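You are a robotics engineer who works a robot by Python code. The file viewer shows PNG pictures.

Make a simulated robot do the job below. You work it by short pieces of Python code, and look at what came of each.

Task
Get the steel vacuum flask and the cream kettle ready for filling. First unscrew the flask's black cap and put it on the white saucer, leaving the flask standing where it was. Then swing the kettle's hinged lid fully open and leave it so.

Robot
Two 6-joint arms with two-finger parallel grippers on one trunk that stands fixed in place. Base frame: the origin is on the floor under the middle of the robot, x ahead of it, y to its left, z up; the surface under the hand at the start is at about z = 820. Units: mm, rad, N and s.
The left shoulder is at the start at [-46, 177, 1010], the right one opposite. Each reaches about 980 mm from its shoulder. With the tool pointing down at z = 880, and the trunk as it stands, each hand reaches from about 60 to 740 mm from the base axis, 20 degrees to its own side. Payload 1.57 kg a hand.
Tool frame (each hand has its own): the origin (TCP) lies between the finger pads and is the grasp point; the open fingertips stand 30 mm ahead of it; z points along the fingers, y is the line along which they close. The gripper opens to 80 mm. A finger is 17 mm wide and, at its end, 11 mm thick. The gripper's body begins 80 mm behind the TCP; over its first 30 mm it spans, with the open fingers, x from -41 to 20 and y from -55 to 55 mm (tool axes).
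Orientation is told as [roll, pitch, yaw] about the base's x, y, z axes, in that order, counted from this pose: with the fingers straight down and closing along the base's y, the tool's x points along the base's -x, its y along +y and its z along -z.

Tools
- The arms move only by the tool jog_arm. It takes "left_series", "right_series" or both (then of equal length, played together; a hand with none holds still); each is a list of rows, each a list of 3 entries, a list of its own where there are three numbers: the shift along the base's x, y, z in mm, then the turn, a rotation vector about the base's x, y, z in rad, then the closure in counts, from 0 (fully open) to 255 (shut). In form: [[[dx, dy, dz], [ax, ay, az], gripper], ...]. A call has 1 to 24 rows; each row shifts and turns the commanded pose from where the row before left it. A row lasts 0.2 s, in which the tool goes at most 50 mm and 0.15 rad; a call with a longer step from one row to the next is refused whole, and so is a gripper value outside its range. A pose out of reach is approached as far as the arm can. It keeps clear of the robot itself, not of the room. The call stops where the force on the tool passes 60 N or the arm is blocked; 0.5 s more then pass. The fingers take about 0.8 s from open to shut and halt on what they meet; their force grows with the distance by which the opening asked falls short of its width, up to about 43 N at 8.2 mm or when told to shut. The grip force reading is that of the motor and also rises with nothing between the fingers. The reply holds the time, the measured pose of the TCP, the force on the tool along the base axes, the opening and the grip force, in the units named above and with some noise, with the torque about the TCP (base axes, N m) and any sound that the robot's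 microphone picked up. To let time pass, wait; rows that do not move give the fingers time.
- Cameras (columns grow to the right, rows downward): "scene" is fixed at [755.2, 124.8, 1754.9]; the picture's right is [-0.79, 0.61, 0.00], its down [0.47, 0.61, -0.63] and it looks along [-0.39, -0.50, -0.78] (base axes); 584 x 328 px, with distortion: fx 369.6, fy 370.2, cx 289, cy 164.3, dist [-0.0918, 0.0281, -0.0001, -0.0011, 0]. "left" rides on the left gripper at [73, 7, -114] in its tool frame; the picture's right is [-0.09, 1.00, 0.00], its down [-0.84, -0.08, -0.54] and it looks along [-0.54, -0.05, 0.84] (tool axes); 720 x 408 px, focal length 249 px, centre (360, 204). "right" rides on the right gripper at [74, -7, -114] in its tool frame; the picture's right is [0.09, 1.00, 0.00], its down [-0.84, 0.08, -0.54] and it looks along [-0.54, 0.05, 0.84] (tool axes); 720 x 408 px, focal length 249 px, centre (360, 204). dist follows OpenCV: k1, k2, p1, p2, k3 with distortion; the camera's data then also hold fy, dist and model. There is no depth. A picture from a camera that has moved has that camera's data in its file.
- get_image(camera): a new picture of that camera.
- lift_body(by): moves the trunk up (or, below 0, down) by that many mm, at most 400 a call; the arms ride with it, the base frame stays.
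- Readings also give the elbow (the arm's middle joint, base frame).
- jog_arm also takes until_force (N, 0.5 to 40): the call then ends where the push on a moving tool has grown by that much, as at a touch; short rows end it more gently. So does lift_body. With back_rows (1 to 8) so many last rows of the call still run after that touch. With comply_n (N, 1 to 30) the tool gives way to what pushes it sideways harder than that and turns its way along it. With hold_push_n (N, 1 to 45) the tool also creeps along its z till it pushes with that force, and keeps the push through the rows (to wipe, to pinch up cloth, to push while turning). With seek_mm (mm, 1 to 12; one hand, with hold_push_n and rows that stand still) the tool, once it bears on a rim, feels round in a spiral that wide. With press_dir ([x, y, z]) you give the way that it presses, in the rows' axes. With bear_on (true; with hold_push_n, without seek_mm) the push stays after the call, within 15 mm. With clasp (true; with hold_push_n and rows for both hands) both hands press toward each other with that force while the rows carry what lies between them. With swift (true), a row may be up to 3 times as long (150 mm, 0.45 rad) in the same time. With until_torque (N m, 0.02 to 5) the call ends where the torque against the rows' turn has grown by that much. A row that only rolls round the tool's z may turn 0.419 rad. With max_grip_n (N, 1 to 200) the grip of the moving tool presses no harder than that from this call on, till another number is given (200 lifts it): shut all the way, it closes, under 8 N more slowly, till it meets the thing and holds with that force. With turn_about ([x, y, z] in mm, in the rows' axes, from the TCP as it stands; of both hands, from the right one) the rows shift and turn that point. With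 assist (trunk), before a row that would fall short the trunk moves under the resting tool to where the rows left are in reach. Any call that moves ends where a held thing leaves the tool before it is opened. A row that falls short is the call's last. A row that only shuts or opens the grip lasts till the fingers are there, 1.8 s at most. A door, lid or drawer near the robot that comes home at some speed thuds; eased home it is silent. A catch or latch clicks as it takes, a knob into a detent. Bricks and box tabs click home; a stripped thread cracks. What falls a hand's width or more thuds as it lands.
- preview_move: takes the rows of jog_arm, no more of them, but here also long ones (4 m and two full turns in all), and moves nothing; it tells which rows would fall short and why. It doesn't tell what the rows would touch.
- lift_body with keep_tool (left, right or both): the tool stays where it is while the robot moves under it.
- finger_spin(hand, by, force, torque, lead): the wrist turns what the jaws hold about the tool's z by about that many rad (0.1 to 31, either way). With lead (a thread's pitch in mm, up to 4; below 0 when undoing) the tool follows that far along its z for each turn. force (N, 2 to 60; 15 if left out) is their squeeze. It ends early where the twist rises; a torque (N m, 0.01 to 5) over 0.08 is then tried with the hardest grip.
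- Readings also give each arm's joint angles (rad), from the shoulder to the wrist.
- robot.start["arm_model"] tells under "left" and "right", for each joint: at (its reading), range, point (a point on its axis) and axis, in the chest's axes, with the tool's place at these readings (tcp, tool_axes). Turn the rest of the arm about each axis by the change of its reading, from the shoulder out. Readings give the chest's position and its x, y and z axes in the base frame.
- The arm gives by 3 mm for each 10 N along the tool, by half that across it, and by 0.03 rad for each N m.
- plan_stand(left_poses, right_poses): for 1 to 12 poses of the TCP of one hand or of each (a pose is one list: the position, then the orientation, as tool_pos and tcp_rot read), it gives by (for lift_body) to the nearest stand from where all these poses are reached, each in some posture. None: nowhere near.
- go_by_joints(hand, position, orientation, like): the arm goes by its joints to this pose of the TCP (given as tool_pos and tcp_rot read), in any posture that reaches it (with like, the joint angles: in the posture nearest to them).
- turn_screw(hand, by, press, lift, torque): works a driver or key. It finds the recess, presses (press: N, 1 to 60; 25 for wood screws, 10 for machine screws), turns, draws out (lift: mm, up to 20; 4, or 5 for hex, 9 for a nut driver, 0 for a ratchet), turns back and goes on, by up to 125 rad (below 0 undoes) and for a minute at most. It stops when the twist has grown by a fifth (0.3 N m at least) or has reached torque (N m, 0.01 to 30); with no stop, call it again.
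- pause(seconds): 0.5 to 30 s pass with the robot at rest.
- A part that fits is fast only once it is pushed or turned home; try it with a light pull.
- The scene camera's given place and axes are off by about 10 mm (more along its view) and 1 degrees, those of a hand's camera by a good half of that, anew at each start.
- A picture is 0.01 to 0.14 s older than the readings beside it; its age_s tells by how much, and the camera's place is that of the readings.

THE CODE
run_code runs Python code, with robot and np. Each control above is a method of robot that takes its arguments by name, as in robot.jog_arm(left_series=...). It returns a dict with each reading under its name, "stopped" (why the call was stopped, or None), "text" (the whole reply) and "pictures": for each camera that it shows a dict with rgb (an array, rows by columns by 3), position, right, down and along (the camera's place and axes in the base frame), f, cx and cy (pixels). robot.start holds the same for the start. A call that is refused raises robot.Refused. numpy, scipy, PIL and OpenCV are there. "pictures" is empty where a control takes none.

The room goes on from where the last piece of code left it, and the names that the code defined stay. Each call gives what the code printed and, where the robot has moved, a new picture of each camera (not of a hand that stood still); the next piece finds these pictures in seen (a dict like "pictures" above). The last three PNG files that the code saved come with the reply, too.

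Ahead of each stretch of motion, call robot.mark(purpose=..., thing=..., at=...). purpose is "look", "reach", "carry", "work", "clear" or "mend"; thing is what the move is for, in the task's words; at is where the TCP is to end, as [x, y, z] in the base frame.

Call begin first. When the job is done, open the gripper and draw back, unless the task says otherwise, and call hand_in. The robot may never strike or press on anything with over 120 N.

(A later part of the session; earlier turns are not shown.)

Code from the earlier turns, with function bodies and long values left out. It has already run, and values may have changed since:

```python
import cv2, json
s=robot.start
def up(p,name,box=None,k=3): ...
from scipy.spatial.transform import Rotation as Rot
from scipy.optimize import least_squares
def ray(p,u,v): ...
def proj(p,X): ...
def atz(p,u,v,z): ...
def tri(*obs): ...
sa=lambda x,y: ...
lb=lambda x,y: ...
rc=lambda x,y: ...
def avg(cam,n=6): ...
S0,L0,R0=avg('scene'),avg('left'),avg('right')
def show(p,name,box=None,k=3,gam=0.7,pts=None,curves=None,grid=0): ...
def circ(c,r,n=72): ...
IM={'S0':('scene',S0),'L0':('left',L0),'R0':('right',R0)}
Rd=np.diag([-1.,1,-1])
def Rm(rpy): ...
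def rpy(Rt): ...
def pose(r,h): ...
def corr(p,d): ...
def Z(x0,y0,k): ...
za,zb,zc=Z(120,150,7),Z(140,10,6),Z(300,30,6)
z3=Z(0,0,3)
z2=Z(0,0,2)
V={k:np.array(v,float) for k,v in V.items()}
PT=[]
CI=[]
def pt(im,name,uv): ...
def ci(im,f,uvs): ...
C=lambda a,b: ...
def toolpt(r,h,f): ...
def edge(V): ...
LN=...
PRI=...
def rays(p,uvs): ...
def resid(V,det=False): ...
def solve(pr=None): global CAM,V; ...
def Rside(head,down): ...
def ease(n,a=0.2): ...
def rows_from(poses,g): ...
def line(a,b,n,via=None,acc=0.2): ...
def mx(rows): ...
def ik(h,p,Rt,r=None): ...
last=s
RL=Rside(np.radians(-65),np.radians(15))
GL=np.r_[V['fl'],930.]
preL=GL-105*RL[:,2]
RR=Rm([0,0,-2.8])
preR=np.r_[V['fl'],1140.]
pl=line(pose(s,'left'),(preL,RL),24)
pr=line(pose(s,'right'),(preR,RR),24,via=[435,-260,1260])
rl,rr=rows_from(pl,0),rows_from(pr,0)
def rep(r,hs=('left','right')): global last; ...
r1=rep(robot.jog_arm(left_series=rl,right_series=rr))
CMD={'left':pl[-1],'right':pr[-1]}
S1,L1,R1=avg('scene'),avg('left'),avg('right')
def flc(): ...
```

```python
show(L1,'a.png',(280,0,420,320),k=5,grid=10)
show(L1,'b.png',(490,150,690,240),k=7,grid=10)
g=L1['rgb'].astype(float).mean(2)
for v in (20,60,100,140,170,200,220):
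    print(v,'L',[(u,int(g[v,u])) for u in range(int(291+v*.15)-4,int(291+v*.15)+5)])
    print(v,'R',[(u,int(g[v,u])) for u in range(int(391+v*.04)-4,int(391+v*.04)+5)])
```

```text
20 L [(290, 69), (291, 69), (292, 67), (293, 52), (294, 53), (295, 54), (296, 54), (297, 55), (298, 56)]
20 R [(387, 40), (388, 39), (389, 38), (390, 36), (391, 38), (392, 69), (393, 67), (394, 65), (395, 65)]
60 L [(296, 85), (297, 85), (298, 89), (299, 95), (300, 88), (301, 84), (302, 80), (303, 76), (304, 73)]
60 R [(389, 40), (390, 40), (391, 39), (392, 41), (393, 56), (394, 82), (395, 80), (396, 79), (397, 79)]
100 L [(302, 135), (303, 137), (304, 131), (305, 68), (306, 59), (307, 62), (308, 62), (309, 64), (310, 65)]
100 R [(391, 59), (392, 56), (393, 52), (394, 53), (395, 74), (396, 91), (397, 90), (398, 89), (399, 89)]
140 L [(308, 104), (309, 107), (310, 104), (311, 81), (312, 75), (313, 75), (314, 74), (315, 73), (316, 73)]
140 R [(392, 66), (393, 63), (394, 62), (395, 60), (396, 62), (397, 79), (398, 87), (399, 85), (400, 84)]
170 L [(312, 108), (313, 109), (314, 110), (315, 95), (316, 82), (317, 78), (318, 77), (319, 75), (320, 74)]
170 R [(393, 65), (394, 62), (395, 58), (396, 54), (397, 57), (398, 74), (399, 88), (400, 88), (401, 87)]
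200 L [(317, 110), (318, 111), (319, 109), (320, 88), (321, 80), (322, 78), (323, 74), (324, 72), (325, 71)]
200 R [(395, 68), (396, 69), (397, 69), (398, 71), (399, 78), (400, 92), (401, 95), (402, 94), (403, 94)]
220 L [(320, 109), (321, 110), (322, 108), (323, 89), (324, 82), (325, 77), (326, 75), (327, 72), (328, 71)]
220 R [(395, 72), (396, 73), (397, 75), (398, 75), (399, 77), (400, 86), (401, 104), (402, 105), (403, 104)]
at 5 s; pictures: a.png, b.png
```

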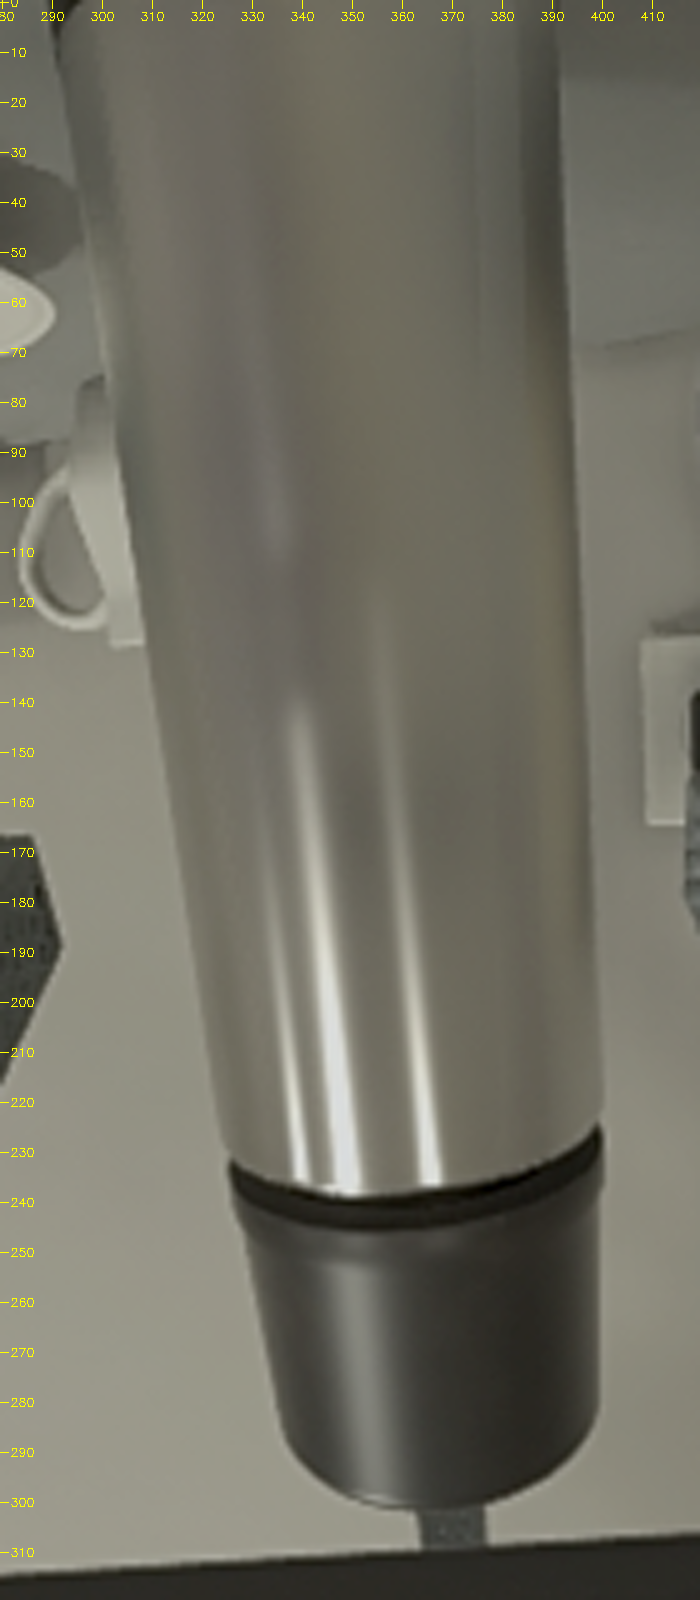

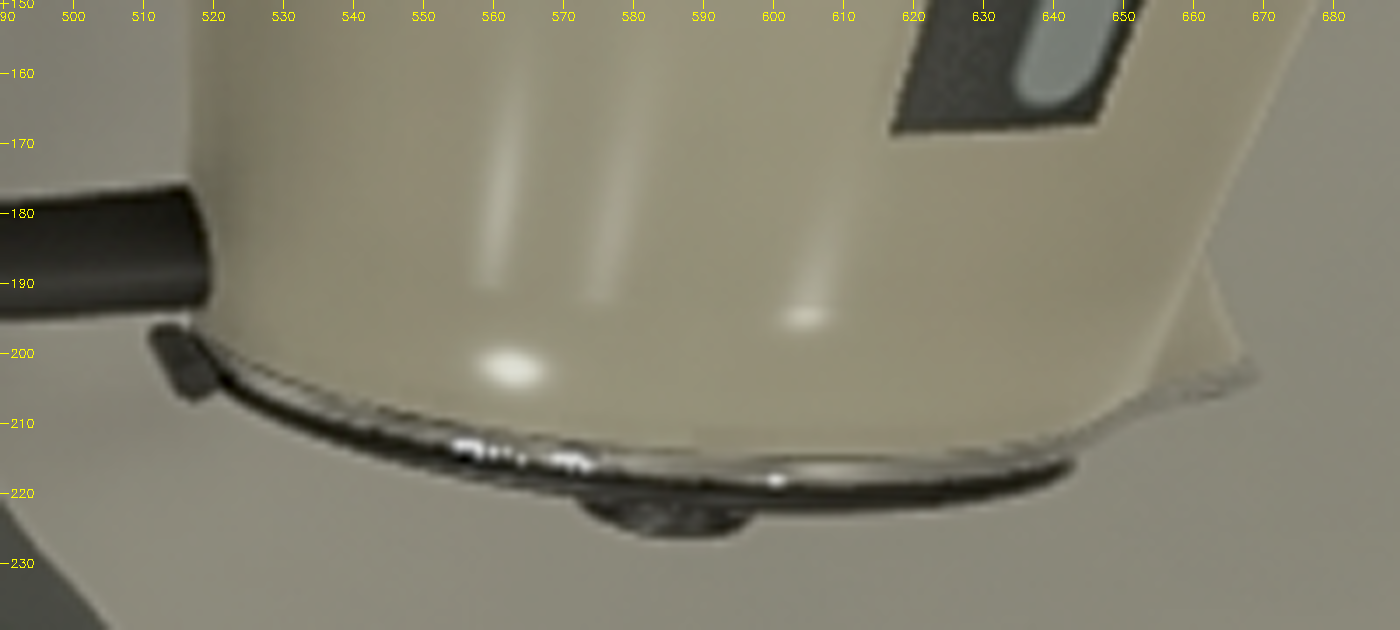

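```python
IM.update({'L1':('left',L1),'R1':('right',R1)})
V['rb']=np.array([38.])
body=lambda V:(np.r_[V['fl'],900],np.array([0,0,1.]),V['rb'][0])
LN.append(('L1',body,np.array([(292.4,20),(391.5,20),(393.2,60),(304.6,100),(395,100),(310.7,140),(396.8,140),(315,170),(397.9,170),(319.8,200),(399.3,200)])))
za,zb,zc=Z(280,0,5),Z(220,20,5),Z(490,150,7)
ci('L1',C('fl','capb'),za(232,1160,280,1184,350,1196,440,1190,530,1165,596,1127))
ci('R1',C('fl','capb'),zb(495,480,535,410,600,360,690,339,780,357,845,415,880,480))
ci('R1',C('fl','capt'),zb(464,640,480,730,540,808,610,848,690,860,790,835,860,780,900,700,908,630,490,530))
ci('R1',C('fl','flb'),zb(695,235,640,251,760,260))
ci('R1',C('sau','saur'),zb(960,603,1040,618,1110,675,1141,760,1000,942,920,961,830,942,770,893))
ci('R1',C('sau','saui'),zb(945,699,995,715,925,852,875,835,975,838))
ci('L1',C('sau','saur'),z2(290,120,330,96,430,88,530,99,581,126,540,148,450,155,340,143))
pt('L1','w1',zc(891,134));pt('L1','w2',zc(1097,122));pt('L1','w3',z2(1321,47));pt('L1','w4',z2(1411,35))
pt('L1','hinge',zc(183,362));pt('L1','p1',z2(818,329));pt('L1','p3',z2(816,255));pt('L1','plug',z2(853,291))
LN.append(('R1',edge,np.array(zb(275,25,400,315,470,480,645,875,845,1320))))
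# small per-picture pose errors
def resid(V,det=False):
    cam=cams(V);out=[]
    for im,f,uv in PT:out.append(proj(cam[im] if not getattr(f,'tool',0) else corr(IM[im][1],V[IM[im][0]]),f(V))[0]-uv)
    for im,f,uvs in CI:
        p=cam[im];c=f(V);d=rays(p,uvs);o=p['position']
        def g(d):X=o+d*((c[2]-o[2])/d[:,2])[:,None];return np.linalg.norm(X[:,:2]-c[:2],axis=1)-c[3]
        g0=g(d);gx=(g(rays(p,uvs+[.1,0]))-g0)*10;gy=(g(rays(p,uvs+[0,.1]))-g0)*10
        out.append(g0/np.hypot(gx,gy))
    for im,f,uvs in LN:
        p=cam[im];l=f(V);a,t=l[:2];n=np.cross(a-p['position'],t);D=np.linalg.norm(n);n/=D
        d=rays(p,uvs);e=d@n
        if len(l)>2:e=np.abs(e)-l[2]/D*np.linalg.norm(np.cross(d,t),axis=1)
        out.append(e*p['f'])
    if det:return out
    return np.concatenate([o/0.6 for o in out]+[np.array(f(V),float) for f in PRI]+[V[k]/[.7,.7,.7,2,2,2] for k in V if k.startswith('e_')])
def cams(V):return {k:corr(p,V[c]+V.get('e_'+k,0)) for k,(c,p) in IM.items()}
for im,f,uv in PT:
    if 'toolpt' in f.__qualname__:f.tool=1
for k in('L0','R0','L1','R1'):V['e_'+k]=np.zeros(6)
solve()
def intool(im,r,X):
    h,p=IM[im];a=CAM[im];b=corr(p,V[h])
    A=np.c_[a['right'],a['down'],a['along']];B=np.c_[b['right'],b['down'],b['along']]
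    Y=b['position']+B@A.T@(np.array(X)-a['position']);t,Rt=pose(r,h);return Y,Rt.T@(Y-t)
print(intool('L1',r1,np.r_[V['fl'],930]),intool('R1',r1,np.r_[V['fl'],1060]))
```

```text
scene [ 1.2  3.2  2.2 -4.6 24.7 -0.7] +- [2.9 2.9 2.8 3.  2.9 3. ]
left [ 4.9  4.   2.3 -0.5  3.2  2.7] +- [0.3 0.7 0.9 2.1 1.9 1.6]
right [-2.4  7.3 -1.1 -1.2 16.5 -6.3] +- [0.2 0.7 0.9 1.9 1.8 1.9]
fl [ 446.5 -234.1] +- [0.5 0.7]
flb [822.2  37.6] +- [2.  0.5]
capb [1013.9   36.7] +- [0.9 0.3]
capt [1076.9   33.8] +- [1.2 0.3]
sau [ 354.9 -382.4] +- [0.7 0.9]
saur [840.4  74.5] +- [1.  0.3]
saui [824.2  33. ] +- [1.4 0.3]
lid [ 703.3 -183.5 1033.3   58.4] +- [1.1 1.1 1.3 0.4]
p1 [ 687.6 -504.4 1020.6] +- [1.4 1.5 1.4]
p2 [ 745.3 -446.9 1019.6] +- [1.8 1.7 2.1]
p3 [ 687.2 -504.2  938.9] +- [1.6 1.7 1.6]
plug [ 706.4 -466.4  978.9] +- [1.4 1.5 1.5]
knob [ 711.8 -174.8 1058.7] +- [1.5 1.4 2.1]
w1 [ 658.5 -134.2  980.9] +- [1.3 1.  1.1]
w2 [ 676.9 -122.1  980.7] +- [1.4 1.  1.1]
w3 [ 652.  -125.9  871.7] +- [1.5 1.1 1.1]
w4 [ 671.6 -110.7  872.2] +- [1.5 1.1 1.1]
t2 [ 603.2 1242.3] +- [4.1 4.8]
spg [1113.6  585.1  925.9] +- [9.7 9.  5.9]
hinge [ 660.2 -226.  1035.5] +- [1.2 1.1 1.2]
tip [ 8.  -8.  28.7] +- [0.3 0.3 1. ]
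sc [ 19.1 -87.9  32.9  18.1] +- [1.1 1.1 0.8 0.4]
edge [   0.788 -400.643  820.797] +- [0. 1. 2.]
rb [37.8] +- [0.2]
e_L0 [ 0.1  0.1 -0.3 -0.4 -0.4  0.4] +- [0.6 0.6 0.6 1.6 1.6 1.6]
e_R0 [ 0.4  0.   0.2 -0.   1.2  0.4] +- [0.7 0.6 0.6 1.6 1.7 1.6]
e_L1 [ 0.   0.4 -0.8  0.8 -0.  -0.2] +- [0.5 0.6 0.8 1.7 1.6 1.7]
e_R1 [ 2.4  0.1  0.4 -1.   1.4 -1.1] +- [0.9 0.6 0.6 1.7 1.8 1.9]
cost 71.32908515043215 [(49, 'L0', 1.2), (57, 'L0', 1.5), (66, 'R1', 1.8)]
(array([ 446.462, -234.131,  930.   ]), array([ -0.86 ,   1.489, 105.256])) (array([ 446.462, -234.131, 1060.   ]), array([-1.416, -0.085, 79.212]))
at 5 s; pictures: none, as the robot has not moved
```

```python
CAM=cams(V)
print(intool('L1',r1,np.r_[V['fl'],930]),intool('R1',r1,np.r_[V['fl'],1060]))
for i in range(4):
    q=robot.get_image(camera='right');print(q['text'][:300].replace('\n',' | '),q['pictures']['right']['position'])
print(R1['position'])
```

```text
(array([ 446.798, -234.96 ,  930.06 ]), array([ -1.145,   1.448, 106.106])) (array([ 445.8  , -231.476, 1060.236]), array([-1.152, -2.809, 78.98 ]))
taken [ 516.4 -201.3 1251.6]
taken [ 516.4 -201.3 1251.6]
taken [ 516.4 -201.3 1251.6]
taken [ 516.4 -201.3 1251.6]
[ 516.4 -201.3 1251.6]
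at 5 s; pictures: none, as the robot has not moved
```

```python
GL=np.array([447.1,-234.8,930.]);GR=np.array([445.0,-231.9,1060.])
tl=(GL-48*RL[:,2],RL);tr=(GR+[0,0,45],RR)
pl=line(CMD['left'],tl,6,acc=.3);pr=line(CMD['right'],tr,6,acc=.3)
r2=rep(robot.jog_arm(left_series=rows_from(pl,0),right_series=rows_from(pr,0)))
CMD={'left':tl,'right':tr};print(tl[0],tr[0])
L2,R2=avg('left',3),avg('right',3)
show(corr(L2,V['left']),'a.png',(240,0,460,330),k=4,curves=flc()+[circ(np.r_[V['fl'],z],37.8) for z in (870,900,930,960)],grid=10)
show(corr(R2,V['right']),'b.png',(240,20,480,260),k=5,curves=flc(),grid=10)
```

```text
t 6.8 stopped None
left [427.4, -192.4, 942.7] [0.001, -1.314, -1.14] F [0.3, 0.7, 0.0] M [0.01, 0.01, 0.0] gap 80.0 0.1 q [-0.431, 0.466, 0.0, 2.59, 1.251, 0.703, -1.442]
right [446.2, -230.4, 1104.4] [0.0, -0.007, -2.798] F [0.3, 0.6, 0.3] M [-0.04, 0.0, 0.01] gap 79.9 0.1 q [0.119, 0.11, 0.0, 1.466, 0.012, 1.452, 2.679]
["left joints allow a turn about the tool's z of: [1.571, -4.363]", "right joints allow a turn about the tool's z of: [0.175, -5.585]", 'chest position: [-74.8, -0.7, 1013.2]']
[ 427.506 -192.78   942.423] [ 445.  -231.9 1105. ]
at 7 s; pictures: scene, right, left, a.png, b.png
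```

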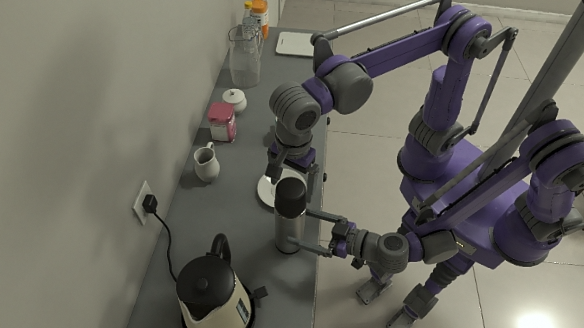

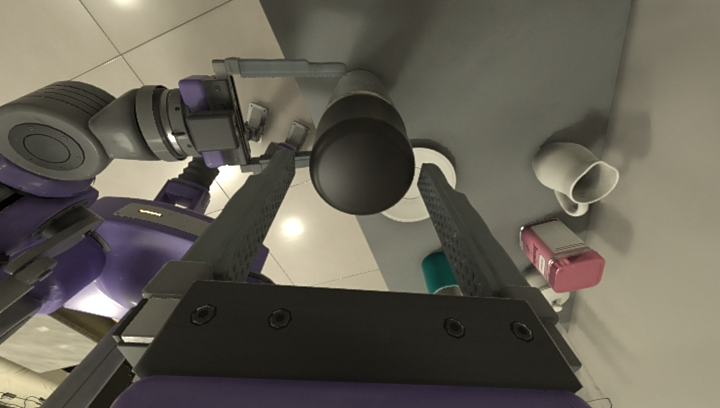

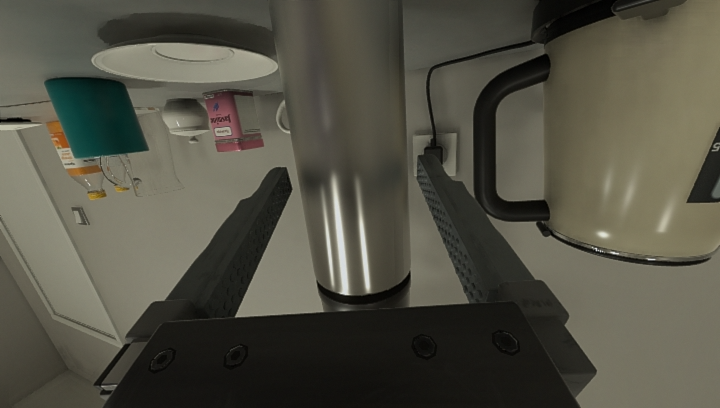

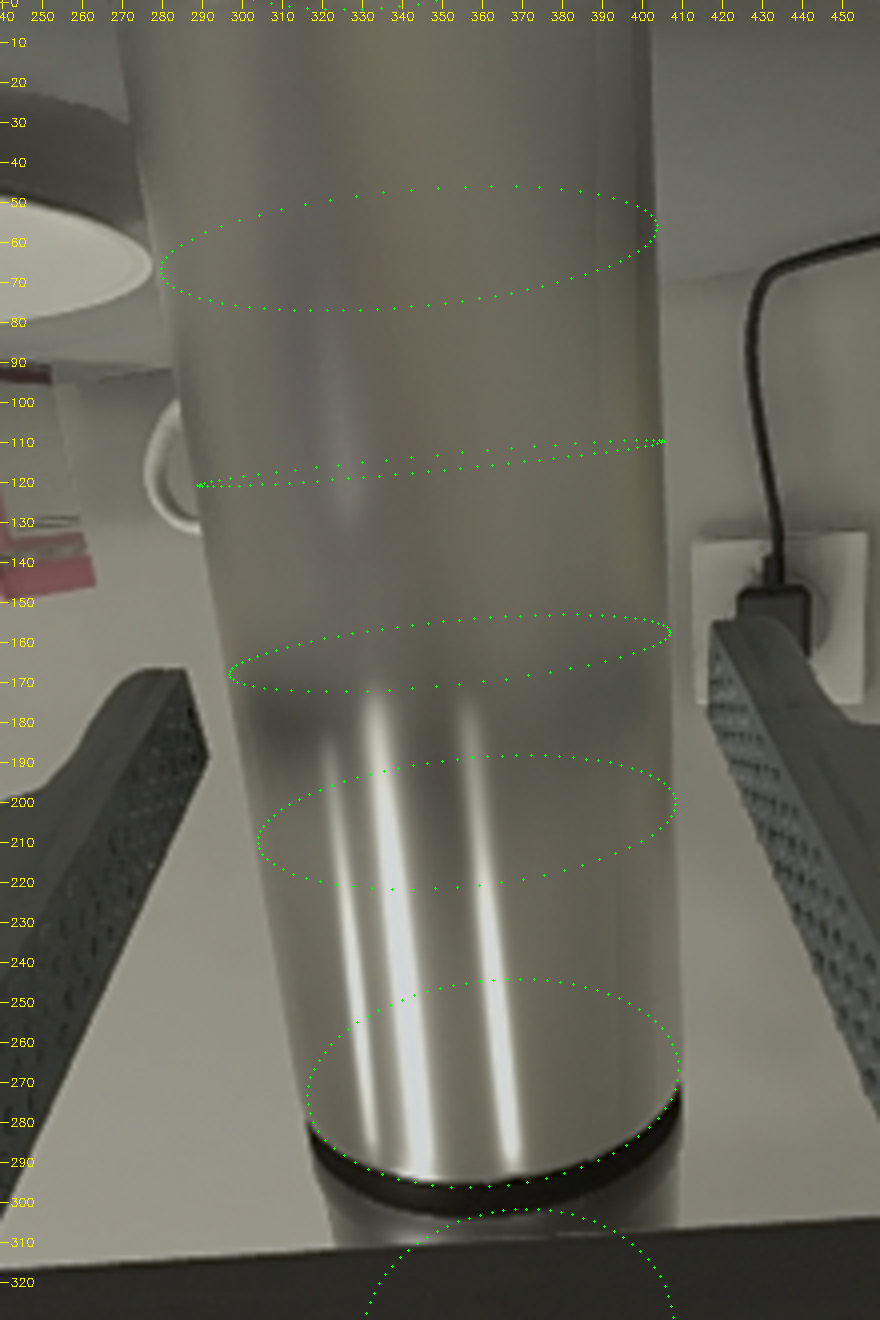

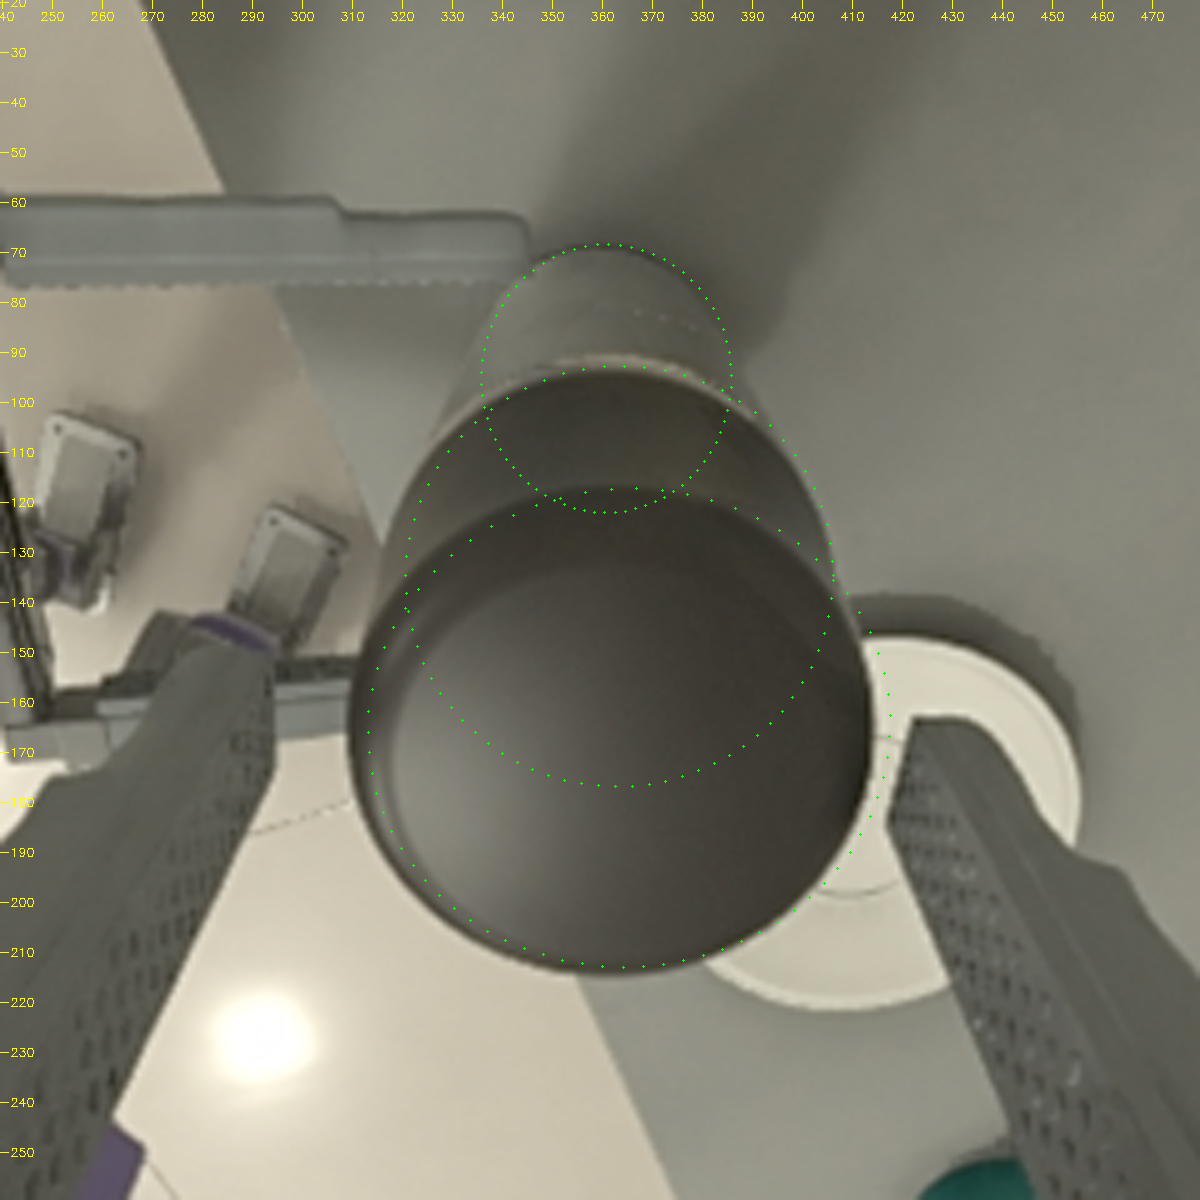

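```python
GR=GR-1.7*RR[:,1]
tl=(GL+2*RL[:,2],RL);tr=(GR,RR)
pl=line(CMD['left'],tl,6,acc=.3);pr=line(CMD['right'],tr,6,acc=.3)
Z0=lambda g,n=1:[[[0,0,0],[0,0,0],g]]*n
r3=rep(robot.jog_arm(left_series=rows_from(pl,0)+Z0(255),right_series=rows_from(pr,0)+Z0(0)))
CMD={'left':tl,'right':tr};print(tl[0],tr[0])
L3,R3=avg('left',3),avg('right',3)
tp,Rt=pose(r3,'right')
show(corr(R3,V['right']),'b.png',(240,60,490,300),k=5,curves=[circ(tp+Rt[:,2]*(tp[2]-1076.9),33.8),circ(tp+Rt[:,2]*(tp[2]-1013.9),36.7)],pts=[tp+Rt@[a,b,28.7] for a in(8,-8) for b in(40,-40)],grid=10)
```

```text
t 9.5 stopped None
left [446.9, -236.5, 929.5] [0.003, -1.314, -1.14] F [1.5, -0.8, -0.2] M [-0.03, 0.02, 0.01] gap 73.5 42.9 q [-0.499, 0.567, 0.0, 2.553, 1.225, 0.641, -1.407]
right [446.3, -227.3, 1059.7] [-0.002, -0.007, -2.798] F [-0.3, 0.5, 0.2] M [0.01, -0.02, 0.02] gap 79.9 0.1 q [0.113, 0.12, 0.0, 1.606, 0.012, 1.452, 2.684]
["left joints allow a turn about the tool's z of: [1.571, -4.363]", "right joints allow a turn about the tool's z of: [0.175, -5.585]", 'chest position: [-74.8, -0.8, 1013.2]']
[ 447.916 -236.551  929.482] [ 444.431 -230.298 1060.   ]
at 10 s; pictures: scene, right, left, b.png
```

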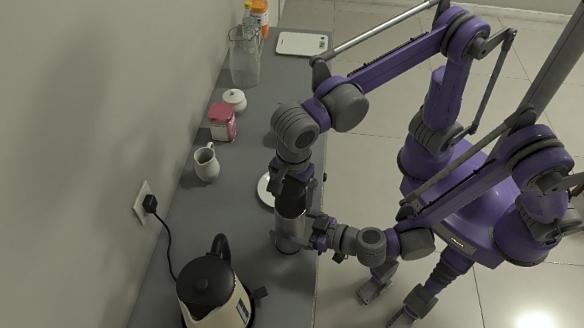

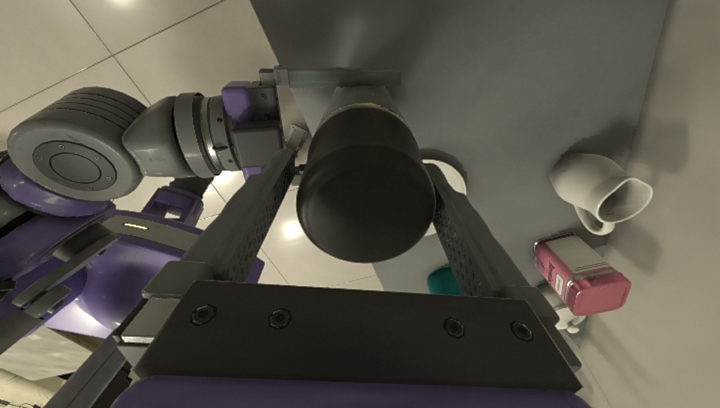

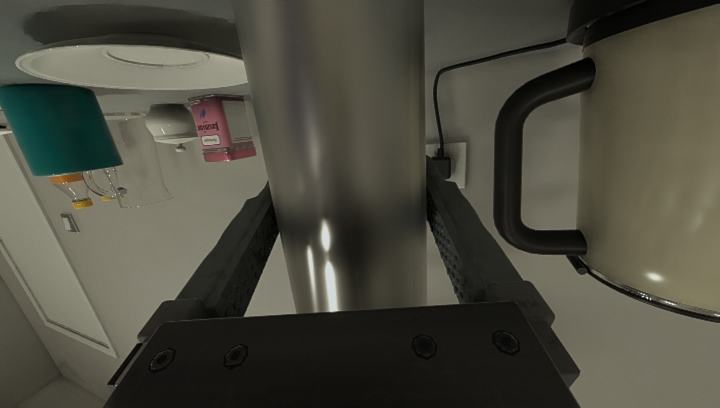

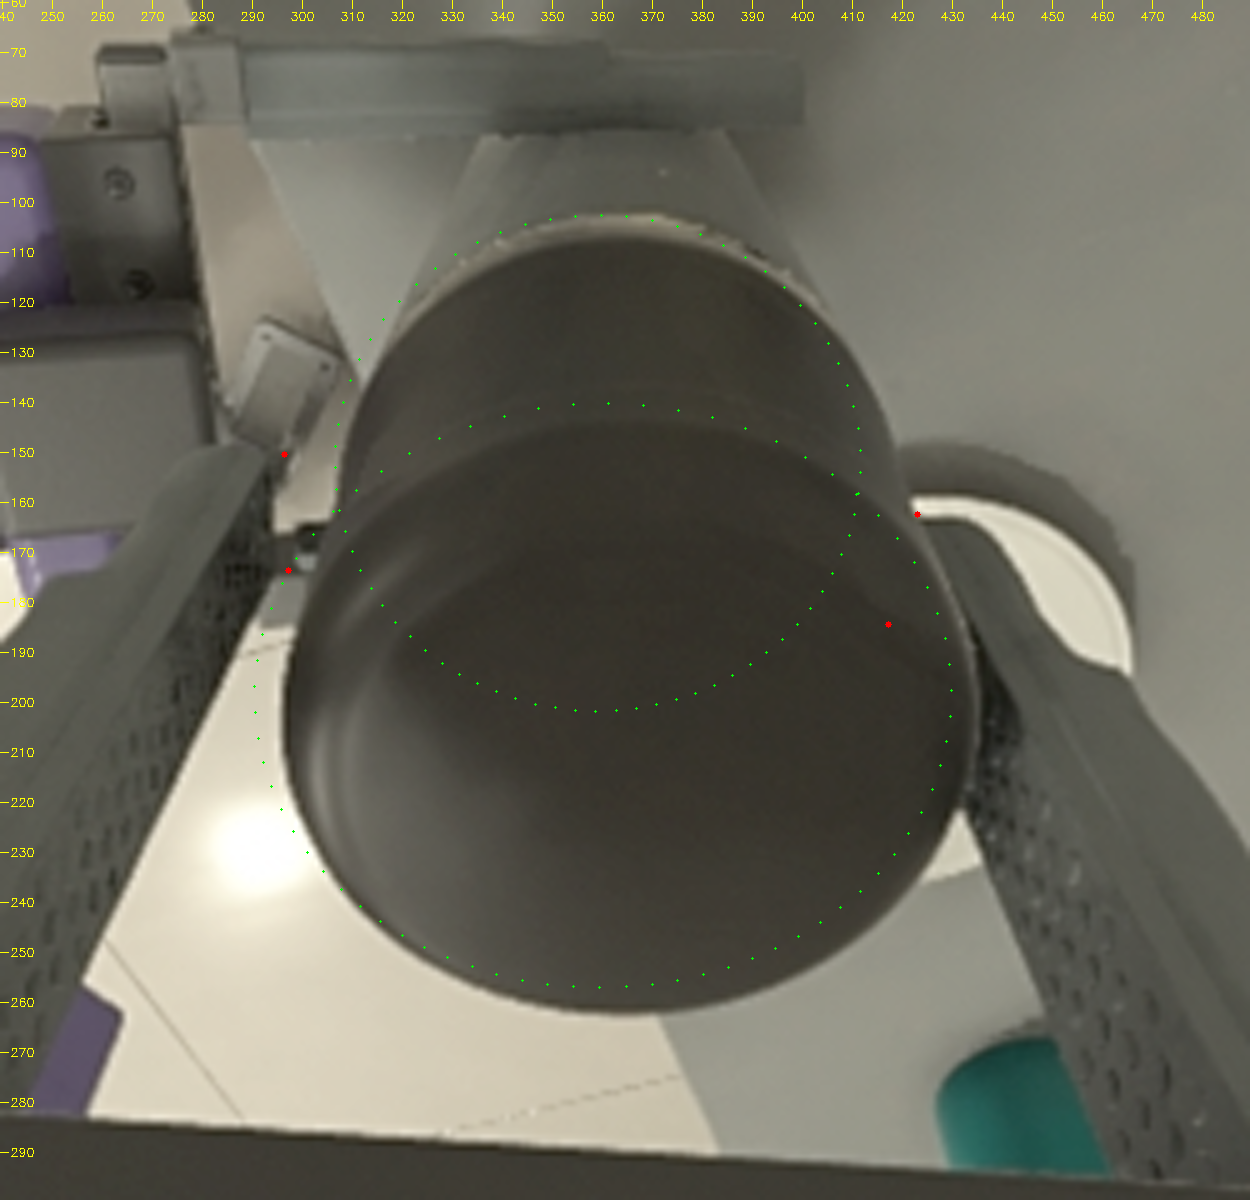

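```python
d=3.4*RR[:,1]-2.2*RR[:,0]
w=Rot.from_matrix(RR@Rt.T).as_rotvec();w[2]=0
robot.mark(purpose='reach',thing="flask's black cap",at=(GR+d).tolist())
r4=rep(robot.jog_arm(right_series=[[d.tolist(),w.tolist(),0]]+Z0(255)))
CMD['right']=(GR+d,Rot.from_rotvec(w).as_matrix()@RR)
if r4['stopped'] is None and r4['right_gripper_force']>30 and np.linalg.norm(r4['right_ft_force'])<10:
    robot.mark(purpose='work',thing="flask's black cap",at=(GR+d+[0,0,3]).tolist())
    an=[.04,.07,.1,.13]+[.145]*6
    r5=rep(robot.jog_arm(right_series=[[[0,0,a*.5],[0,0,a],255] for a in an],until_torque=3.5))
```

```text
t 10.7 stopped None
left [446.6, -236.2, 929.5] [0.003, -1.309, -1.14] F [-0.6, 0.4, 0.2] M [0.03, -0.03, -0.04] gap 73.5 43.0 q [-0.497, 0.565, 0.0, 2.553, 1.223, 0.641, -1.405]
right [443.5, -233.4, 1061.0] [0.0, 0.003, -2.797] F [-0.2, -0.2, 0.8] M [-0.02, -0.03, 0.0] gap 71.2 42.9 q [0.124, 0.112, 0.0, 1.609, 0.017, 1.443, 2.674]
["right joints allow a turn about the tool's z of: [0.175, -5.585]", 'chest position: [-74.8, -0.7, 1013.2]']
t 13.1 stopped None
left [446.9, -234.7, 929.3] [0.012, -1.315, -1.147] F [-2.8, 2.2, -0.1] M [-0.07, -0.22, 0.07] gap 73.5 42.6 q [-0.497, 0.565, 0.0, 2.559, 1.229, 0.639, -1.412]
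right [445.5, -232.0, 1061.2] [0.005, -0.002, -1.59] F [2.4, -1.9, 1.3] M [-0.04, -0.01, -0.05] gap 71.2 42.9 q [0.124, 0.113, 0.0, 1.606, 0.016, 1.442, 1.464]
["right joints allow a turn about the tool's z of: [1.396, -4.363]", 'chest position: [-75.0, -0.7, 1013.2]']
at 13 s; pictures: scene, right
```

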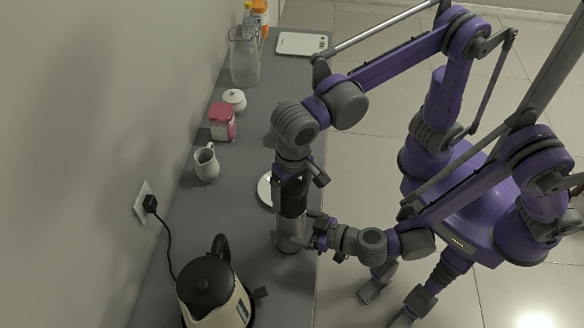

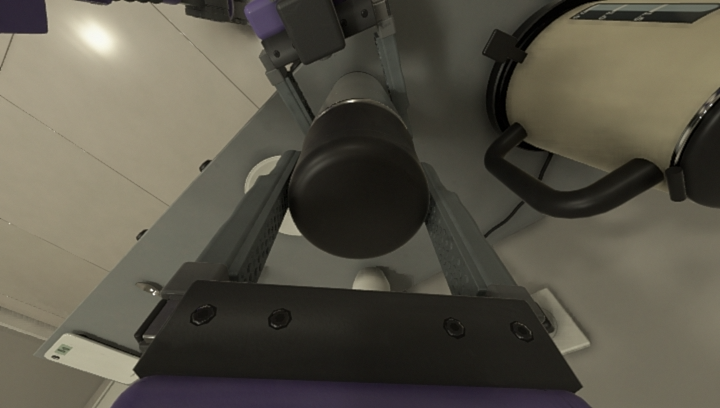

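```python
R5=avg('right',4)
r6=rep(robot.jog_arm(right_series=[[[0,0,.148*.55],[0,0,.148],255]]*20,until_torque=1.5))
R6=avg('right',4)
```

```text
t 17.4 stopped None
left [446.6, -236.2, 928.2] [0.021, -1.307, -1.156] F [-2.7, -2.2, 1.1] M [0.13, -0.21, 0.09] gap 73.5 42.8 q [-0.503, 0.564, 0.0, 2.552, 1.215, 0.635, -1.401]
right [444.9, -232.4, 1063.3] [-0.002, 0.0, 1.377] F [2.9, 3.1, 0.5] M [0.18, -0.14, -0.06] gap 71.2 42.8 q [0.122, 0.113, 0.0, 1.599, 0.016, 1.443, -1.497]
["right joints allow a turn about the tool's z of: [4.363, -1.396]", 'chest position: [-74.8, -0.7, 1013.2]']
at 17 s; pictures: scene, right
```

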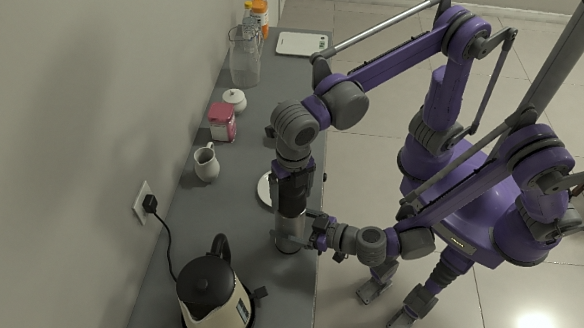

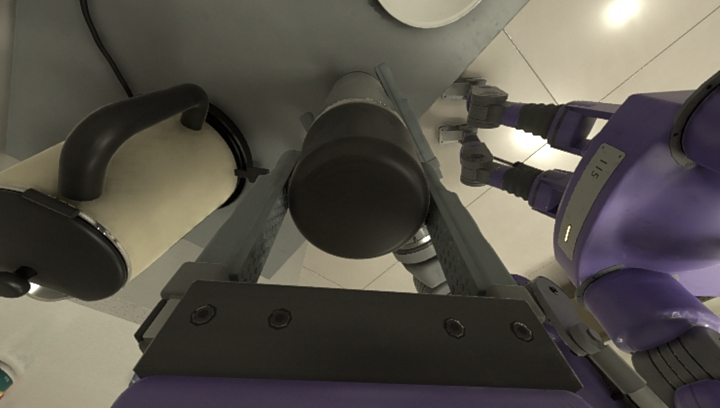

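```python
an=[.148]*8+[.1,.06]
r7=rep(robot.jog_arm(right_series=[[[0,0,a*.55],[0,0,a],255] for a in an],until_torque=1.5))
if r7['stopped'] is None:
    r8=rep(robot.jog_arm(right_series=[[[0,0,z],[0,0,0],255] for z in (1.5,1.5,2,2,3)],until_force=5))
```

```text
t 19.7 stopped None
left [448.2, -236.1, 930.0] [-0.003, -1.306, -1.132] F [0.1, -2.2, 0.5] M [0.1, 0.03, 0.05] gap 73.5 43.0 q [-0.499, 0.564, 0.0, 2.55, 1.213, 0.637, -1.395]
right [445.2, -232.7, 1063.4] [-0.002, 0.001, 2.716] F [-0.7, 1.4, 1.3] M [0.02, 0.11, -0.05] gap 71.2 42.9 q [0.122, 0.115, 0.0, 1.597, 0.016, 1.445, -2.84]
["right joints allow a turn about the tool's z of: [5.76, -0.175]", 'chest position: [-74.8, -0.8, 1013.2]']
t 20.9 stopped stopped in row 3 (right hand): the force on the tool changed by as much as was asked; the commanded pose now lies on the row's line, as far along as the tool got
left [448.2, -236.0, 930.0] [0.007, -1.308, -1.144] F [-0.2, -1.0, -0.4] M [0.1, -0.03, 0.0] gap 73.5 42.8 q [-0.499, 0.564, 0.0, 2.55, 1.215, 0.637, -1.398]
right [444.8, -232.6, 1063.4] [-0.004, 0.002, 2.716] F [0.2, 1.7, -2.3] M [0.03, 0.01, -0.01] gap 71.2 42.9 q [0.124, 0.113, 0.0, 1.597, 0.017, 1.443, -2.84]
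["right joints allow a turn about the tool's z of: [5.76, -0.175]", 'chest position: [-74.8, -0.7, 1013.2]', "stopped in row 3 (right hand): the force on the tool changed by as much as was asked; the commanded pose now lies on the row's line, as far along as the tool got"]
at 21 s; pictures: scene, right
```

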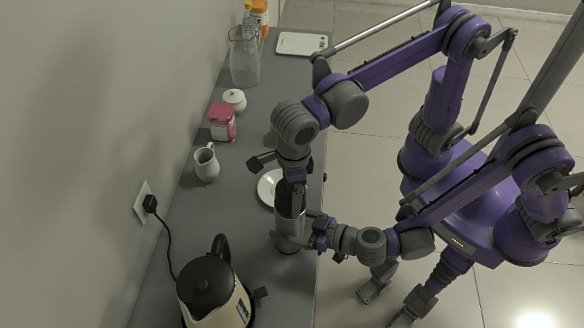

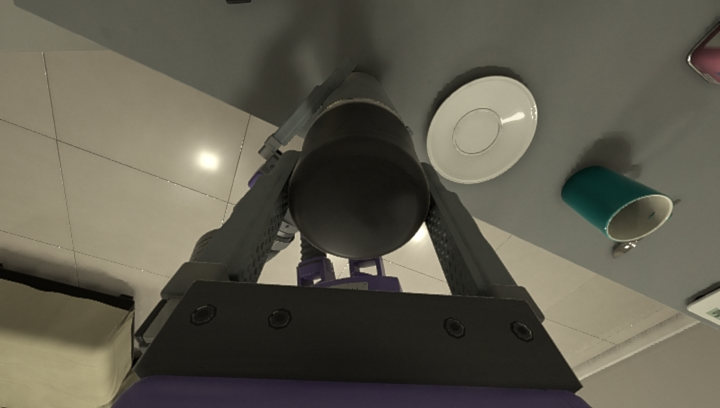

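```python
R8=avg('right',3)
robot.mark(purpose='work',thing="flask's black cap",at=[445,-232.5,1067])
bk=np.diff(ease(16,.15))*5.5;print(bk.max())
r9=rep(robot.jog_arm(right_series=Z0(0)+[[[0,0,0],[0,0,-float(a)],0] for a in bk]+Z0(0)+Z0(255)))
if r9['stopped'] is None and r9['right_gripper_force']>30:
    an=[.06,.11]+[.148]*17
    rows=[[[0,0,a*.5+(.7 if i<3 else 0)],[0,0,a],255] for i,a in enumerate(an)]
    r10=rep(robot.jog_arm(right_series=rows,until_torque=1.5))
```

```text
0.40243902439024426
t 25.9 stopped None
left [448.0, -235.6, 930.0] [0.007, -1.31, -1.144] F [-0.5, 1.7, -0.1] M [-0.11, -0.11, -0.02] gap 73.5 42.8 q [-0.499, 0.565, 0.0, 2.552, 1.218, 0.639, -1.401]
right [443.8, -232.6, 1064.1] [0.003, 0.008, -2.788] F [2.9, -0.9, 0.6] M [-0.04, -0.07, -0.01] gap 72.4 43.2 q [0.124, 0.108, 0.0, 1.599, 0.016, 1.438, 2.665]
["right joints allow a turn about the tool's z of: [0.349, -5.585]", 'chest position: [-74.8, -0.7, 1013.2]']
t 30.1 stopped None
left [446.3, -236.6, 929.6] [0.042, -1.307, -1.177] F [-4.1, -0.1, 1.1] M [0.08, -0.33, 0.05] gap 73.5 43.2 q [-0.503, 0.562, 0.0, 2.552, 1.213, 0.632, -1.405]
right [445.3, -231.9, 1067.4] [0.001, 0.002, -0.098] F [5.1, 0.9, -1.0] M [0.01, -0.16, -0.08] gap 72.4 43.1 q [0.124, 0.115, 0.0, 1.585, 0.017, 1.447, -0.026]
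["right joints allow a turn about the tool's z of: [2.967, -2.967]", 'chest position: [-75.0, -0.6, 1013.2]']
at 30 s; pictures: scene, right
```

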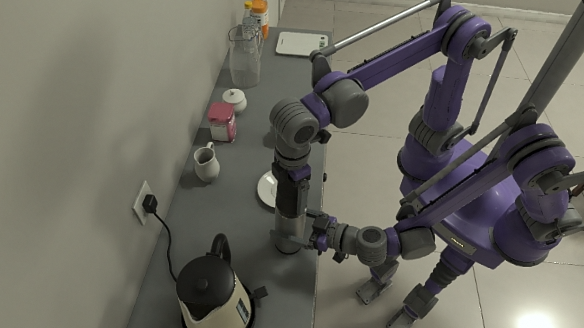

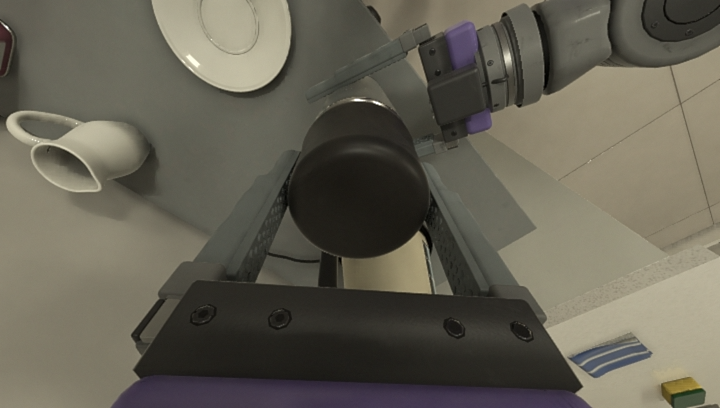

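```python
robot.mark(purpose='carry',thing="flask's black cap",at=[355,-382,873])
r11=rep(robot.jog_arm(right_series=[[[x,0,z],[0,0,0],255] for x,z in ((1,1.5),(.7,2),(0,3),(0,4),(0,5),(0,5),(0,5),(0,5),(0,5),(0,5),(0,5))],until_force=5))
L11=avg('left',3);S11=avg('scene',3)
show(S11,'a.png',(240,120,350,270),k=6,grid=10)
```

```text
t 32.6 stopped None
left [447.9, -237.3, 928.7] [0.03, -1.303, -1.161] F [-2.4, -1.1, 0.4] M [0.15, -0.22, 0.01] gap 73.5 42.8 q [-0.501, 0.562, 0.0, 2.548, 1.208, 0.635, -1.398]
right [444.7, -232.6, 1113.4] [0.001, 0.007, -0.102] F [1.5, 0.1, -0.8] M [0.01, -0.07, 0.01] gap 72.4 42.9 q [0.126, 0.11, 0.0, 1.442, 0.017, 1.452, -0.024]
["right joints allow a turn about the tool's z of: [2.967, -2.967]", 'chest position: [-74.8, -0.8, 1013.2]']
at 33 s; pictures: scene, right, a.png
```

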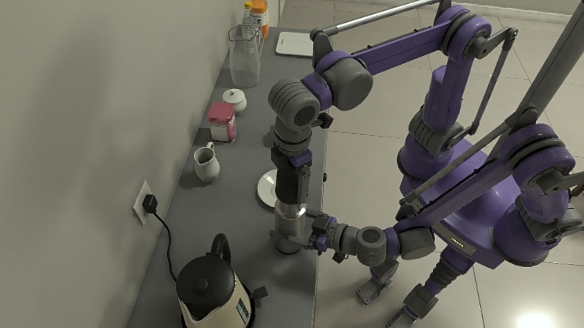

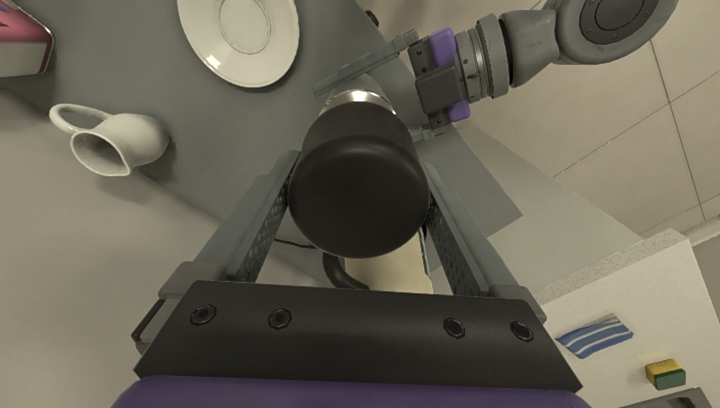

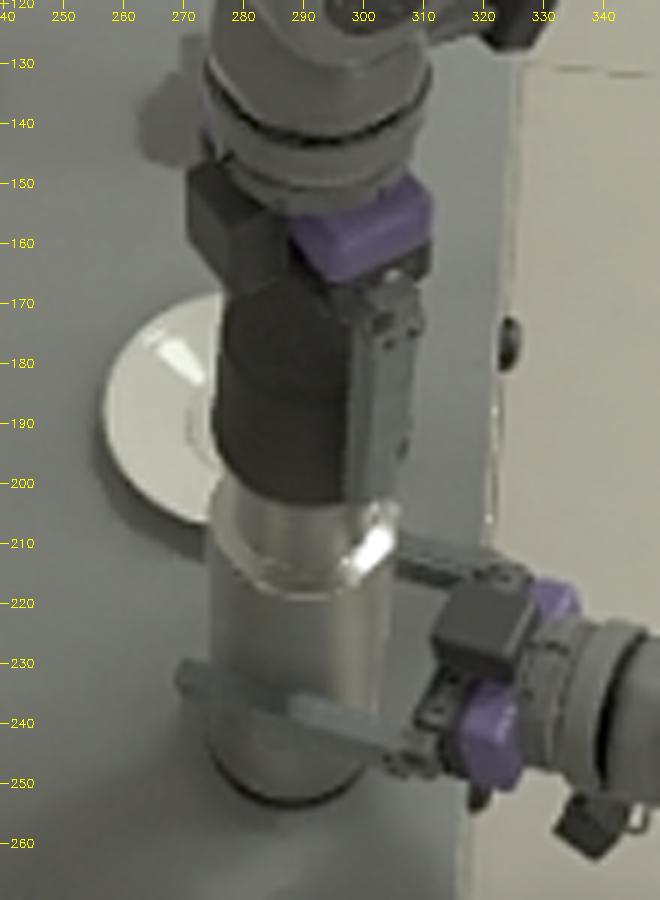

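```python
from scipy.interpolate import splprep, splev, BSpline
def bez(P,n,acc=.2):
    from math import comb
    P=np.array(P,float);m=len(P)-1;t=np.linspace(0,1,400)
    X=sum(comb(m,i)*(t**i*(1-t)**(m-i))[:,None]*P[i] for i in range(m+1))
    sl=np.r_[0,np.cumsum(np.linalg.norm(np.diff(X,axis=0),axis=1))]
    return np.array([[np.interp(e*sl[-1],sl,X[:,k]) for k in range(3)] for e in ease(n,acc)])
p0,Rt=pose(r11,'right')
cR=corr(seen['right'],V['right']);print('saucer by right cam',atz(cR,246,17,824.2),atz(corr(R8,V['right']),477,131,824.2))
SA=np.array([354.5,-381.5,890])
X=bez([p0,p0+[0,0,65],p0+[0,0,85],SA+[0,0,330],SA+[0,0,190],SA],22,.2)
print(np.c_[np.linalg.norm(X[:,:2]-p0[:2],axis=1),X[:,2]-47].round(0).T)
rows=[[d.tolist(),[0,0,0],255] for d in np.diff(X,axis=0)]
print(robot.preview_move(right_series=rows)['text'])
```

```text
saucer by right cam [ 347.132 -379.438  824.2  ] [ 354.484 -382.542  824.2  ]
[[   0.    0.    0.    1.    7.   26.   50.   75.   98.  118.  134.  146.  156.  162.  167.  170.  172.  173.  174.  174.  174.  174.  174.]
 [1066. 1069. 1078. 1092. 1111. 1128. 1132. 1129. 1118. 1103. 1084. 1062. 1038. 1014.  989.  964.  939.  914.  889.  869.  854.  846.  843.]]
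every row is in reach
at 33 s; pictures: scene
```

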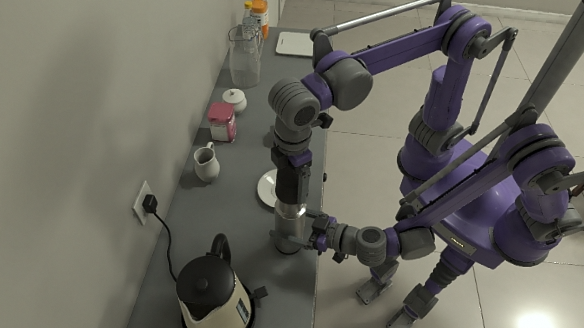

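```python
robot.mark(purpose='carry',thing="flask's black cap",at=[354.5,-381.5,874])
r12=rep(robot.jog_arm(right_series=rows,left_series=Z0(255,12)+Z0(0,10)))
if r12['stopped'] is None:
    r13=rep(robot.jog_arm(right_series=[[[0,0,-z],[0,0,0],255] for z in (4,4,3,2,2,2,2,2,2,2)],until_force=3))
```

```text
t 37.5 stopped None
left [448.4, -237.1, 928.6] [0.008, -1.302, -1.144] F [0.9, -0.5, -0.1] M [0.0, 0.03, 0.04] gap 80.1 0.1 q [-0.499, 0.562, 0.0, 2.546, 1.208, 0.639, -1.393]
right [357.0, -380.8, 890.7] [-0.001, 0.007, -0.104] F [0.2, 0.1, -0.4] M [0.01, -0.03, 0.05] gap 72.4 42.7 q [0.487, 0.237, 0.0, 2.189, 0.056, 1.466, -0.387]
["left joints allow a turn about the tool's z of: [1.571, -4.363]", "right joints allow a turn about the tool's z of: [3.316, -2.618]", 'chest position: [-74.8, -0.7, 1013.2]']
t 40.1 stopped stopped in row 10 (right hand): the force on the tool changed by as much as was asked; the commanded pose now lies on the row's line, as far along as the tool got
left [448.4, -237.1, 928.6] [0.008, -1.302, -1.144] F [0.9, -1.0, 1.1] M [0.0, 0.0, 0.02] gap 80.1 0.1 q [-0.499, 0.562, 0.0, 2.546, 1.208, 0.639, -1.395]
right [355.6, -381.1, 867.5] [0.002, 0.009, -0.103] F [0.0, 1.0, 0.2] M [0.0, -0.01, -0.02] gap 72.4 42.9 q [0.483, 0.286, 0.0, 2.264, 0.058, 1.466, -0.386]
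["right joints allow a turn about the tool's z of: [3.316, -2.618]", 'chest position: [-74.9, -0.7, 1013.2]', "stopped in row 10 (right hand): the force on the tool changed by as much as was asked; the commanded pose now lies on the row's line, as far along as the tool got"]
at 40 s; pictures: scene, right, left
```

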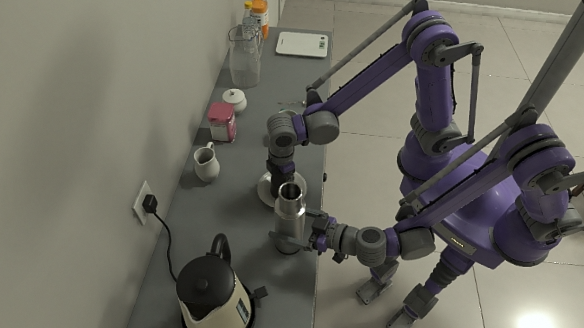

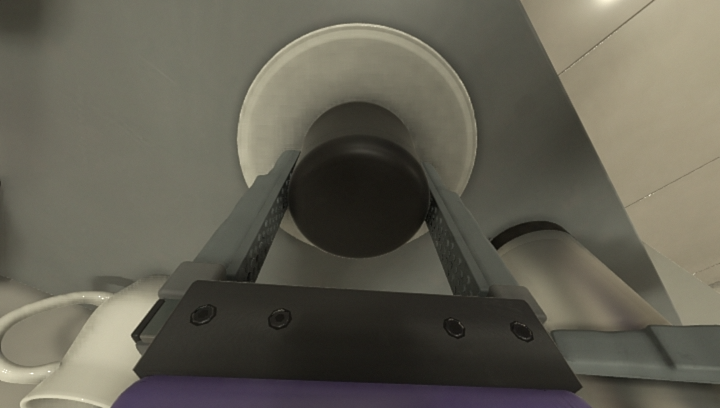

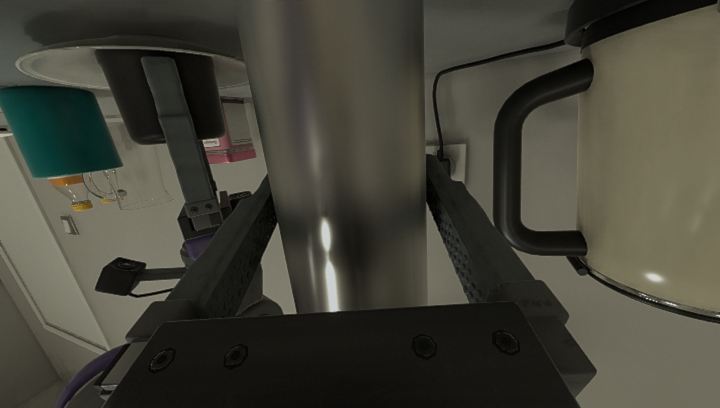

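```python
L13=avg('left',4);R13=avg('right',3)
tp,Rt=pose(r13,'right')
show(corr(L13,V['left']),'a.png',(0,10,280,310),k=4,curves=[circ(np.r_[V['sau'],V['saur'][0]],V['saur'][1]),circ(tp+Rt[:,2]*47.3,36.7)],pts=[tp+Rt@[a,46,29] for a in(8,-8)],grid=10)
show(R6,'b.png',(0,170,150,320),k=8,gam=.5,grid=10)
show(R5,'c.png',(620,80,720,230),k=7,gam=.5,grid=10)
```

```text
at 40 s; pictures: a.png, b.png, c.png
```

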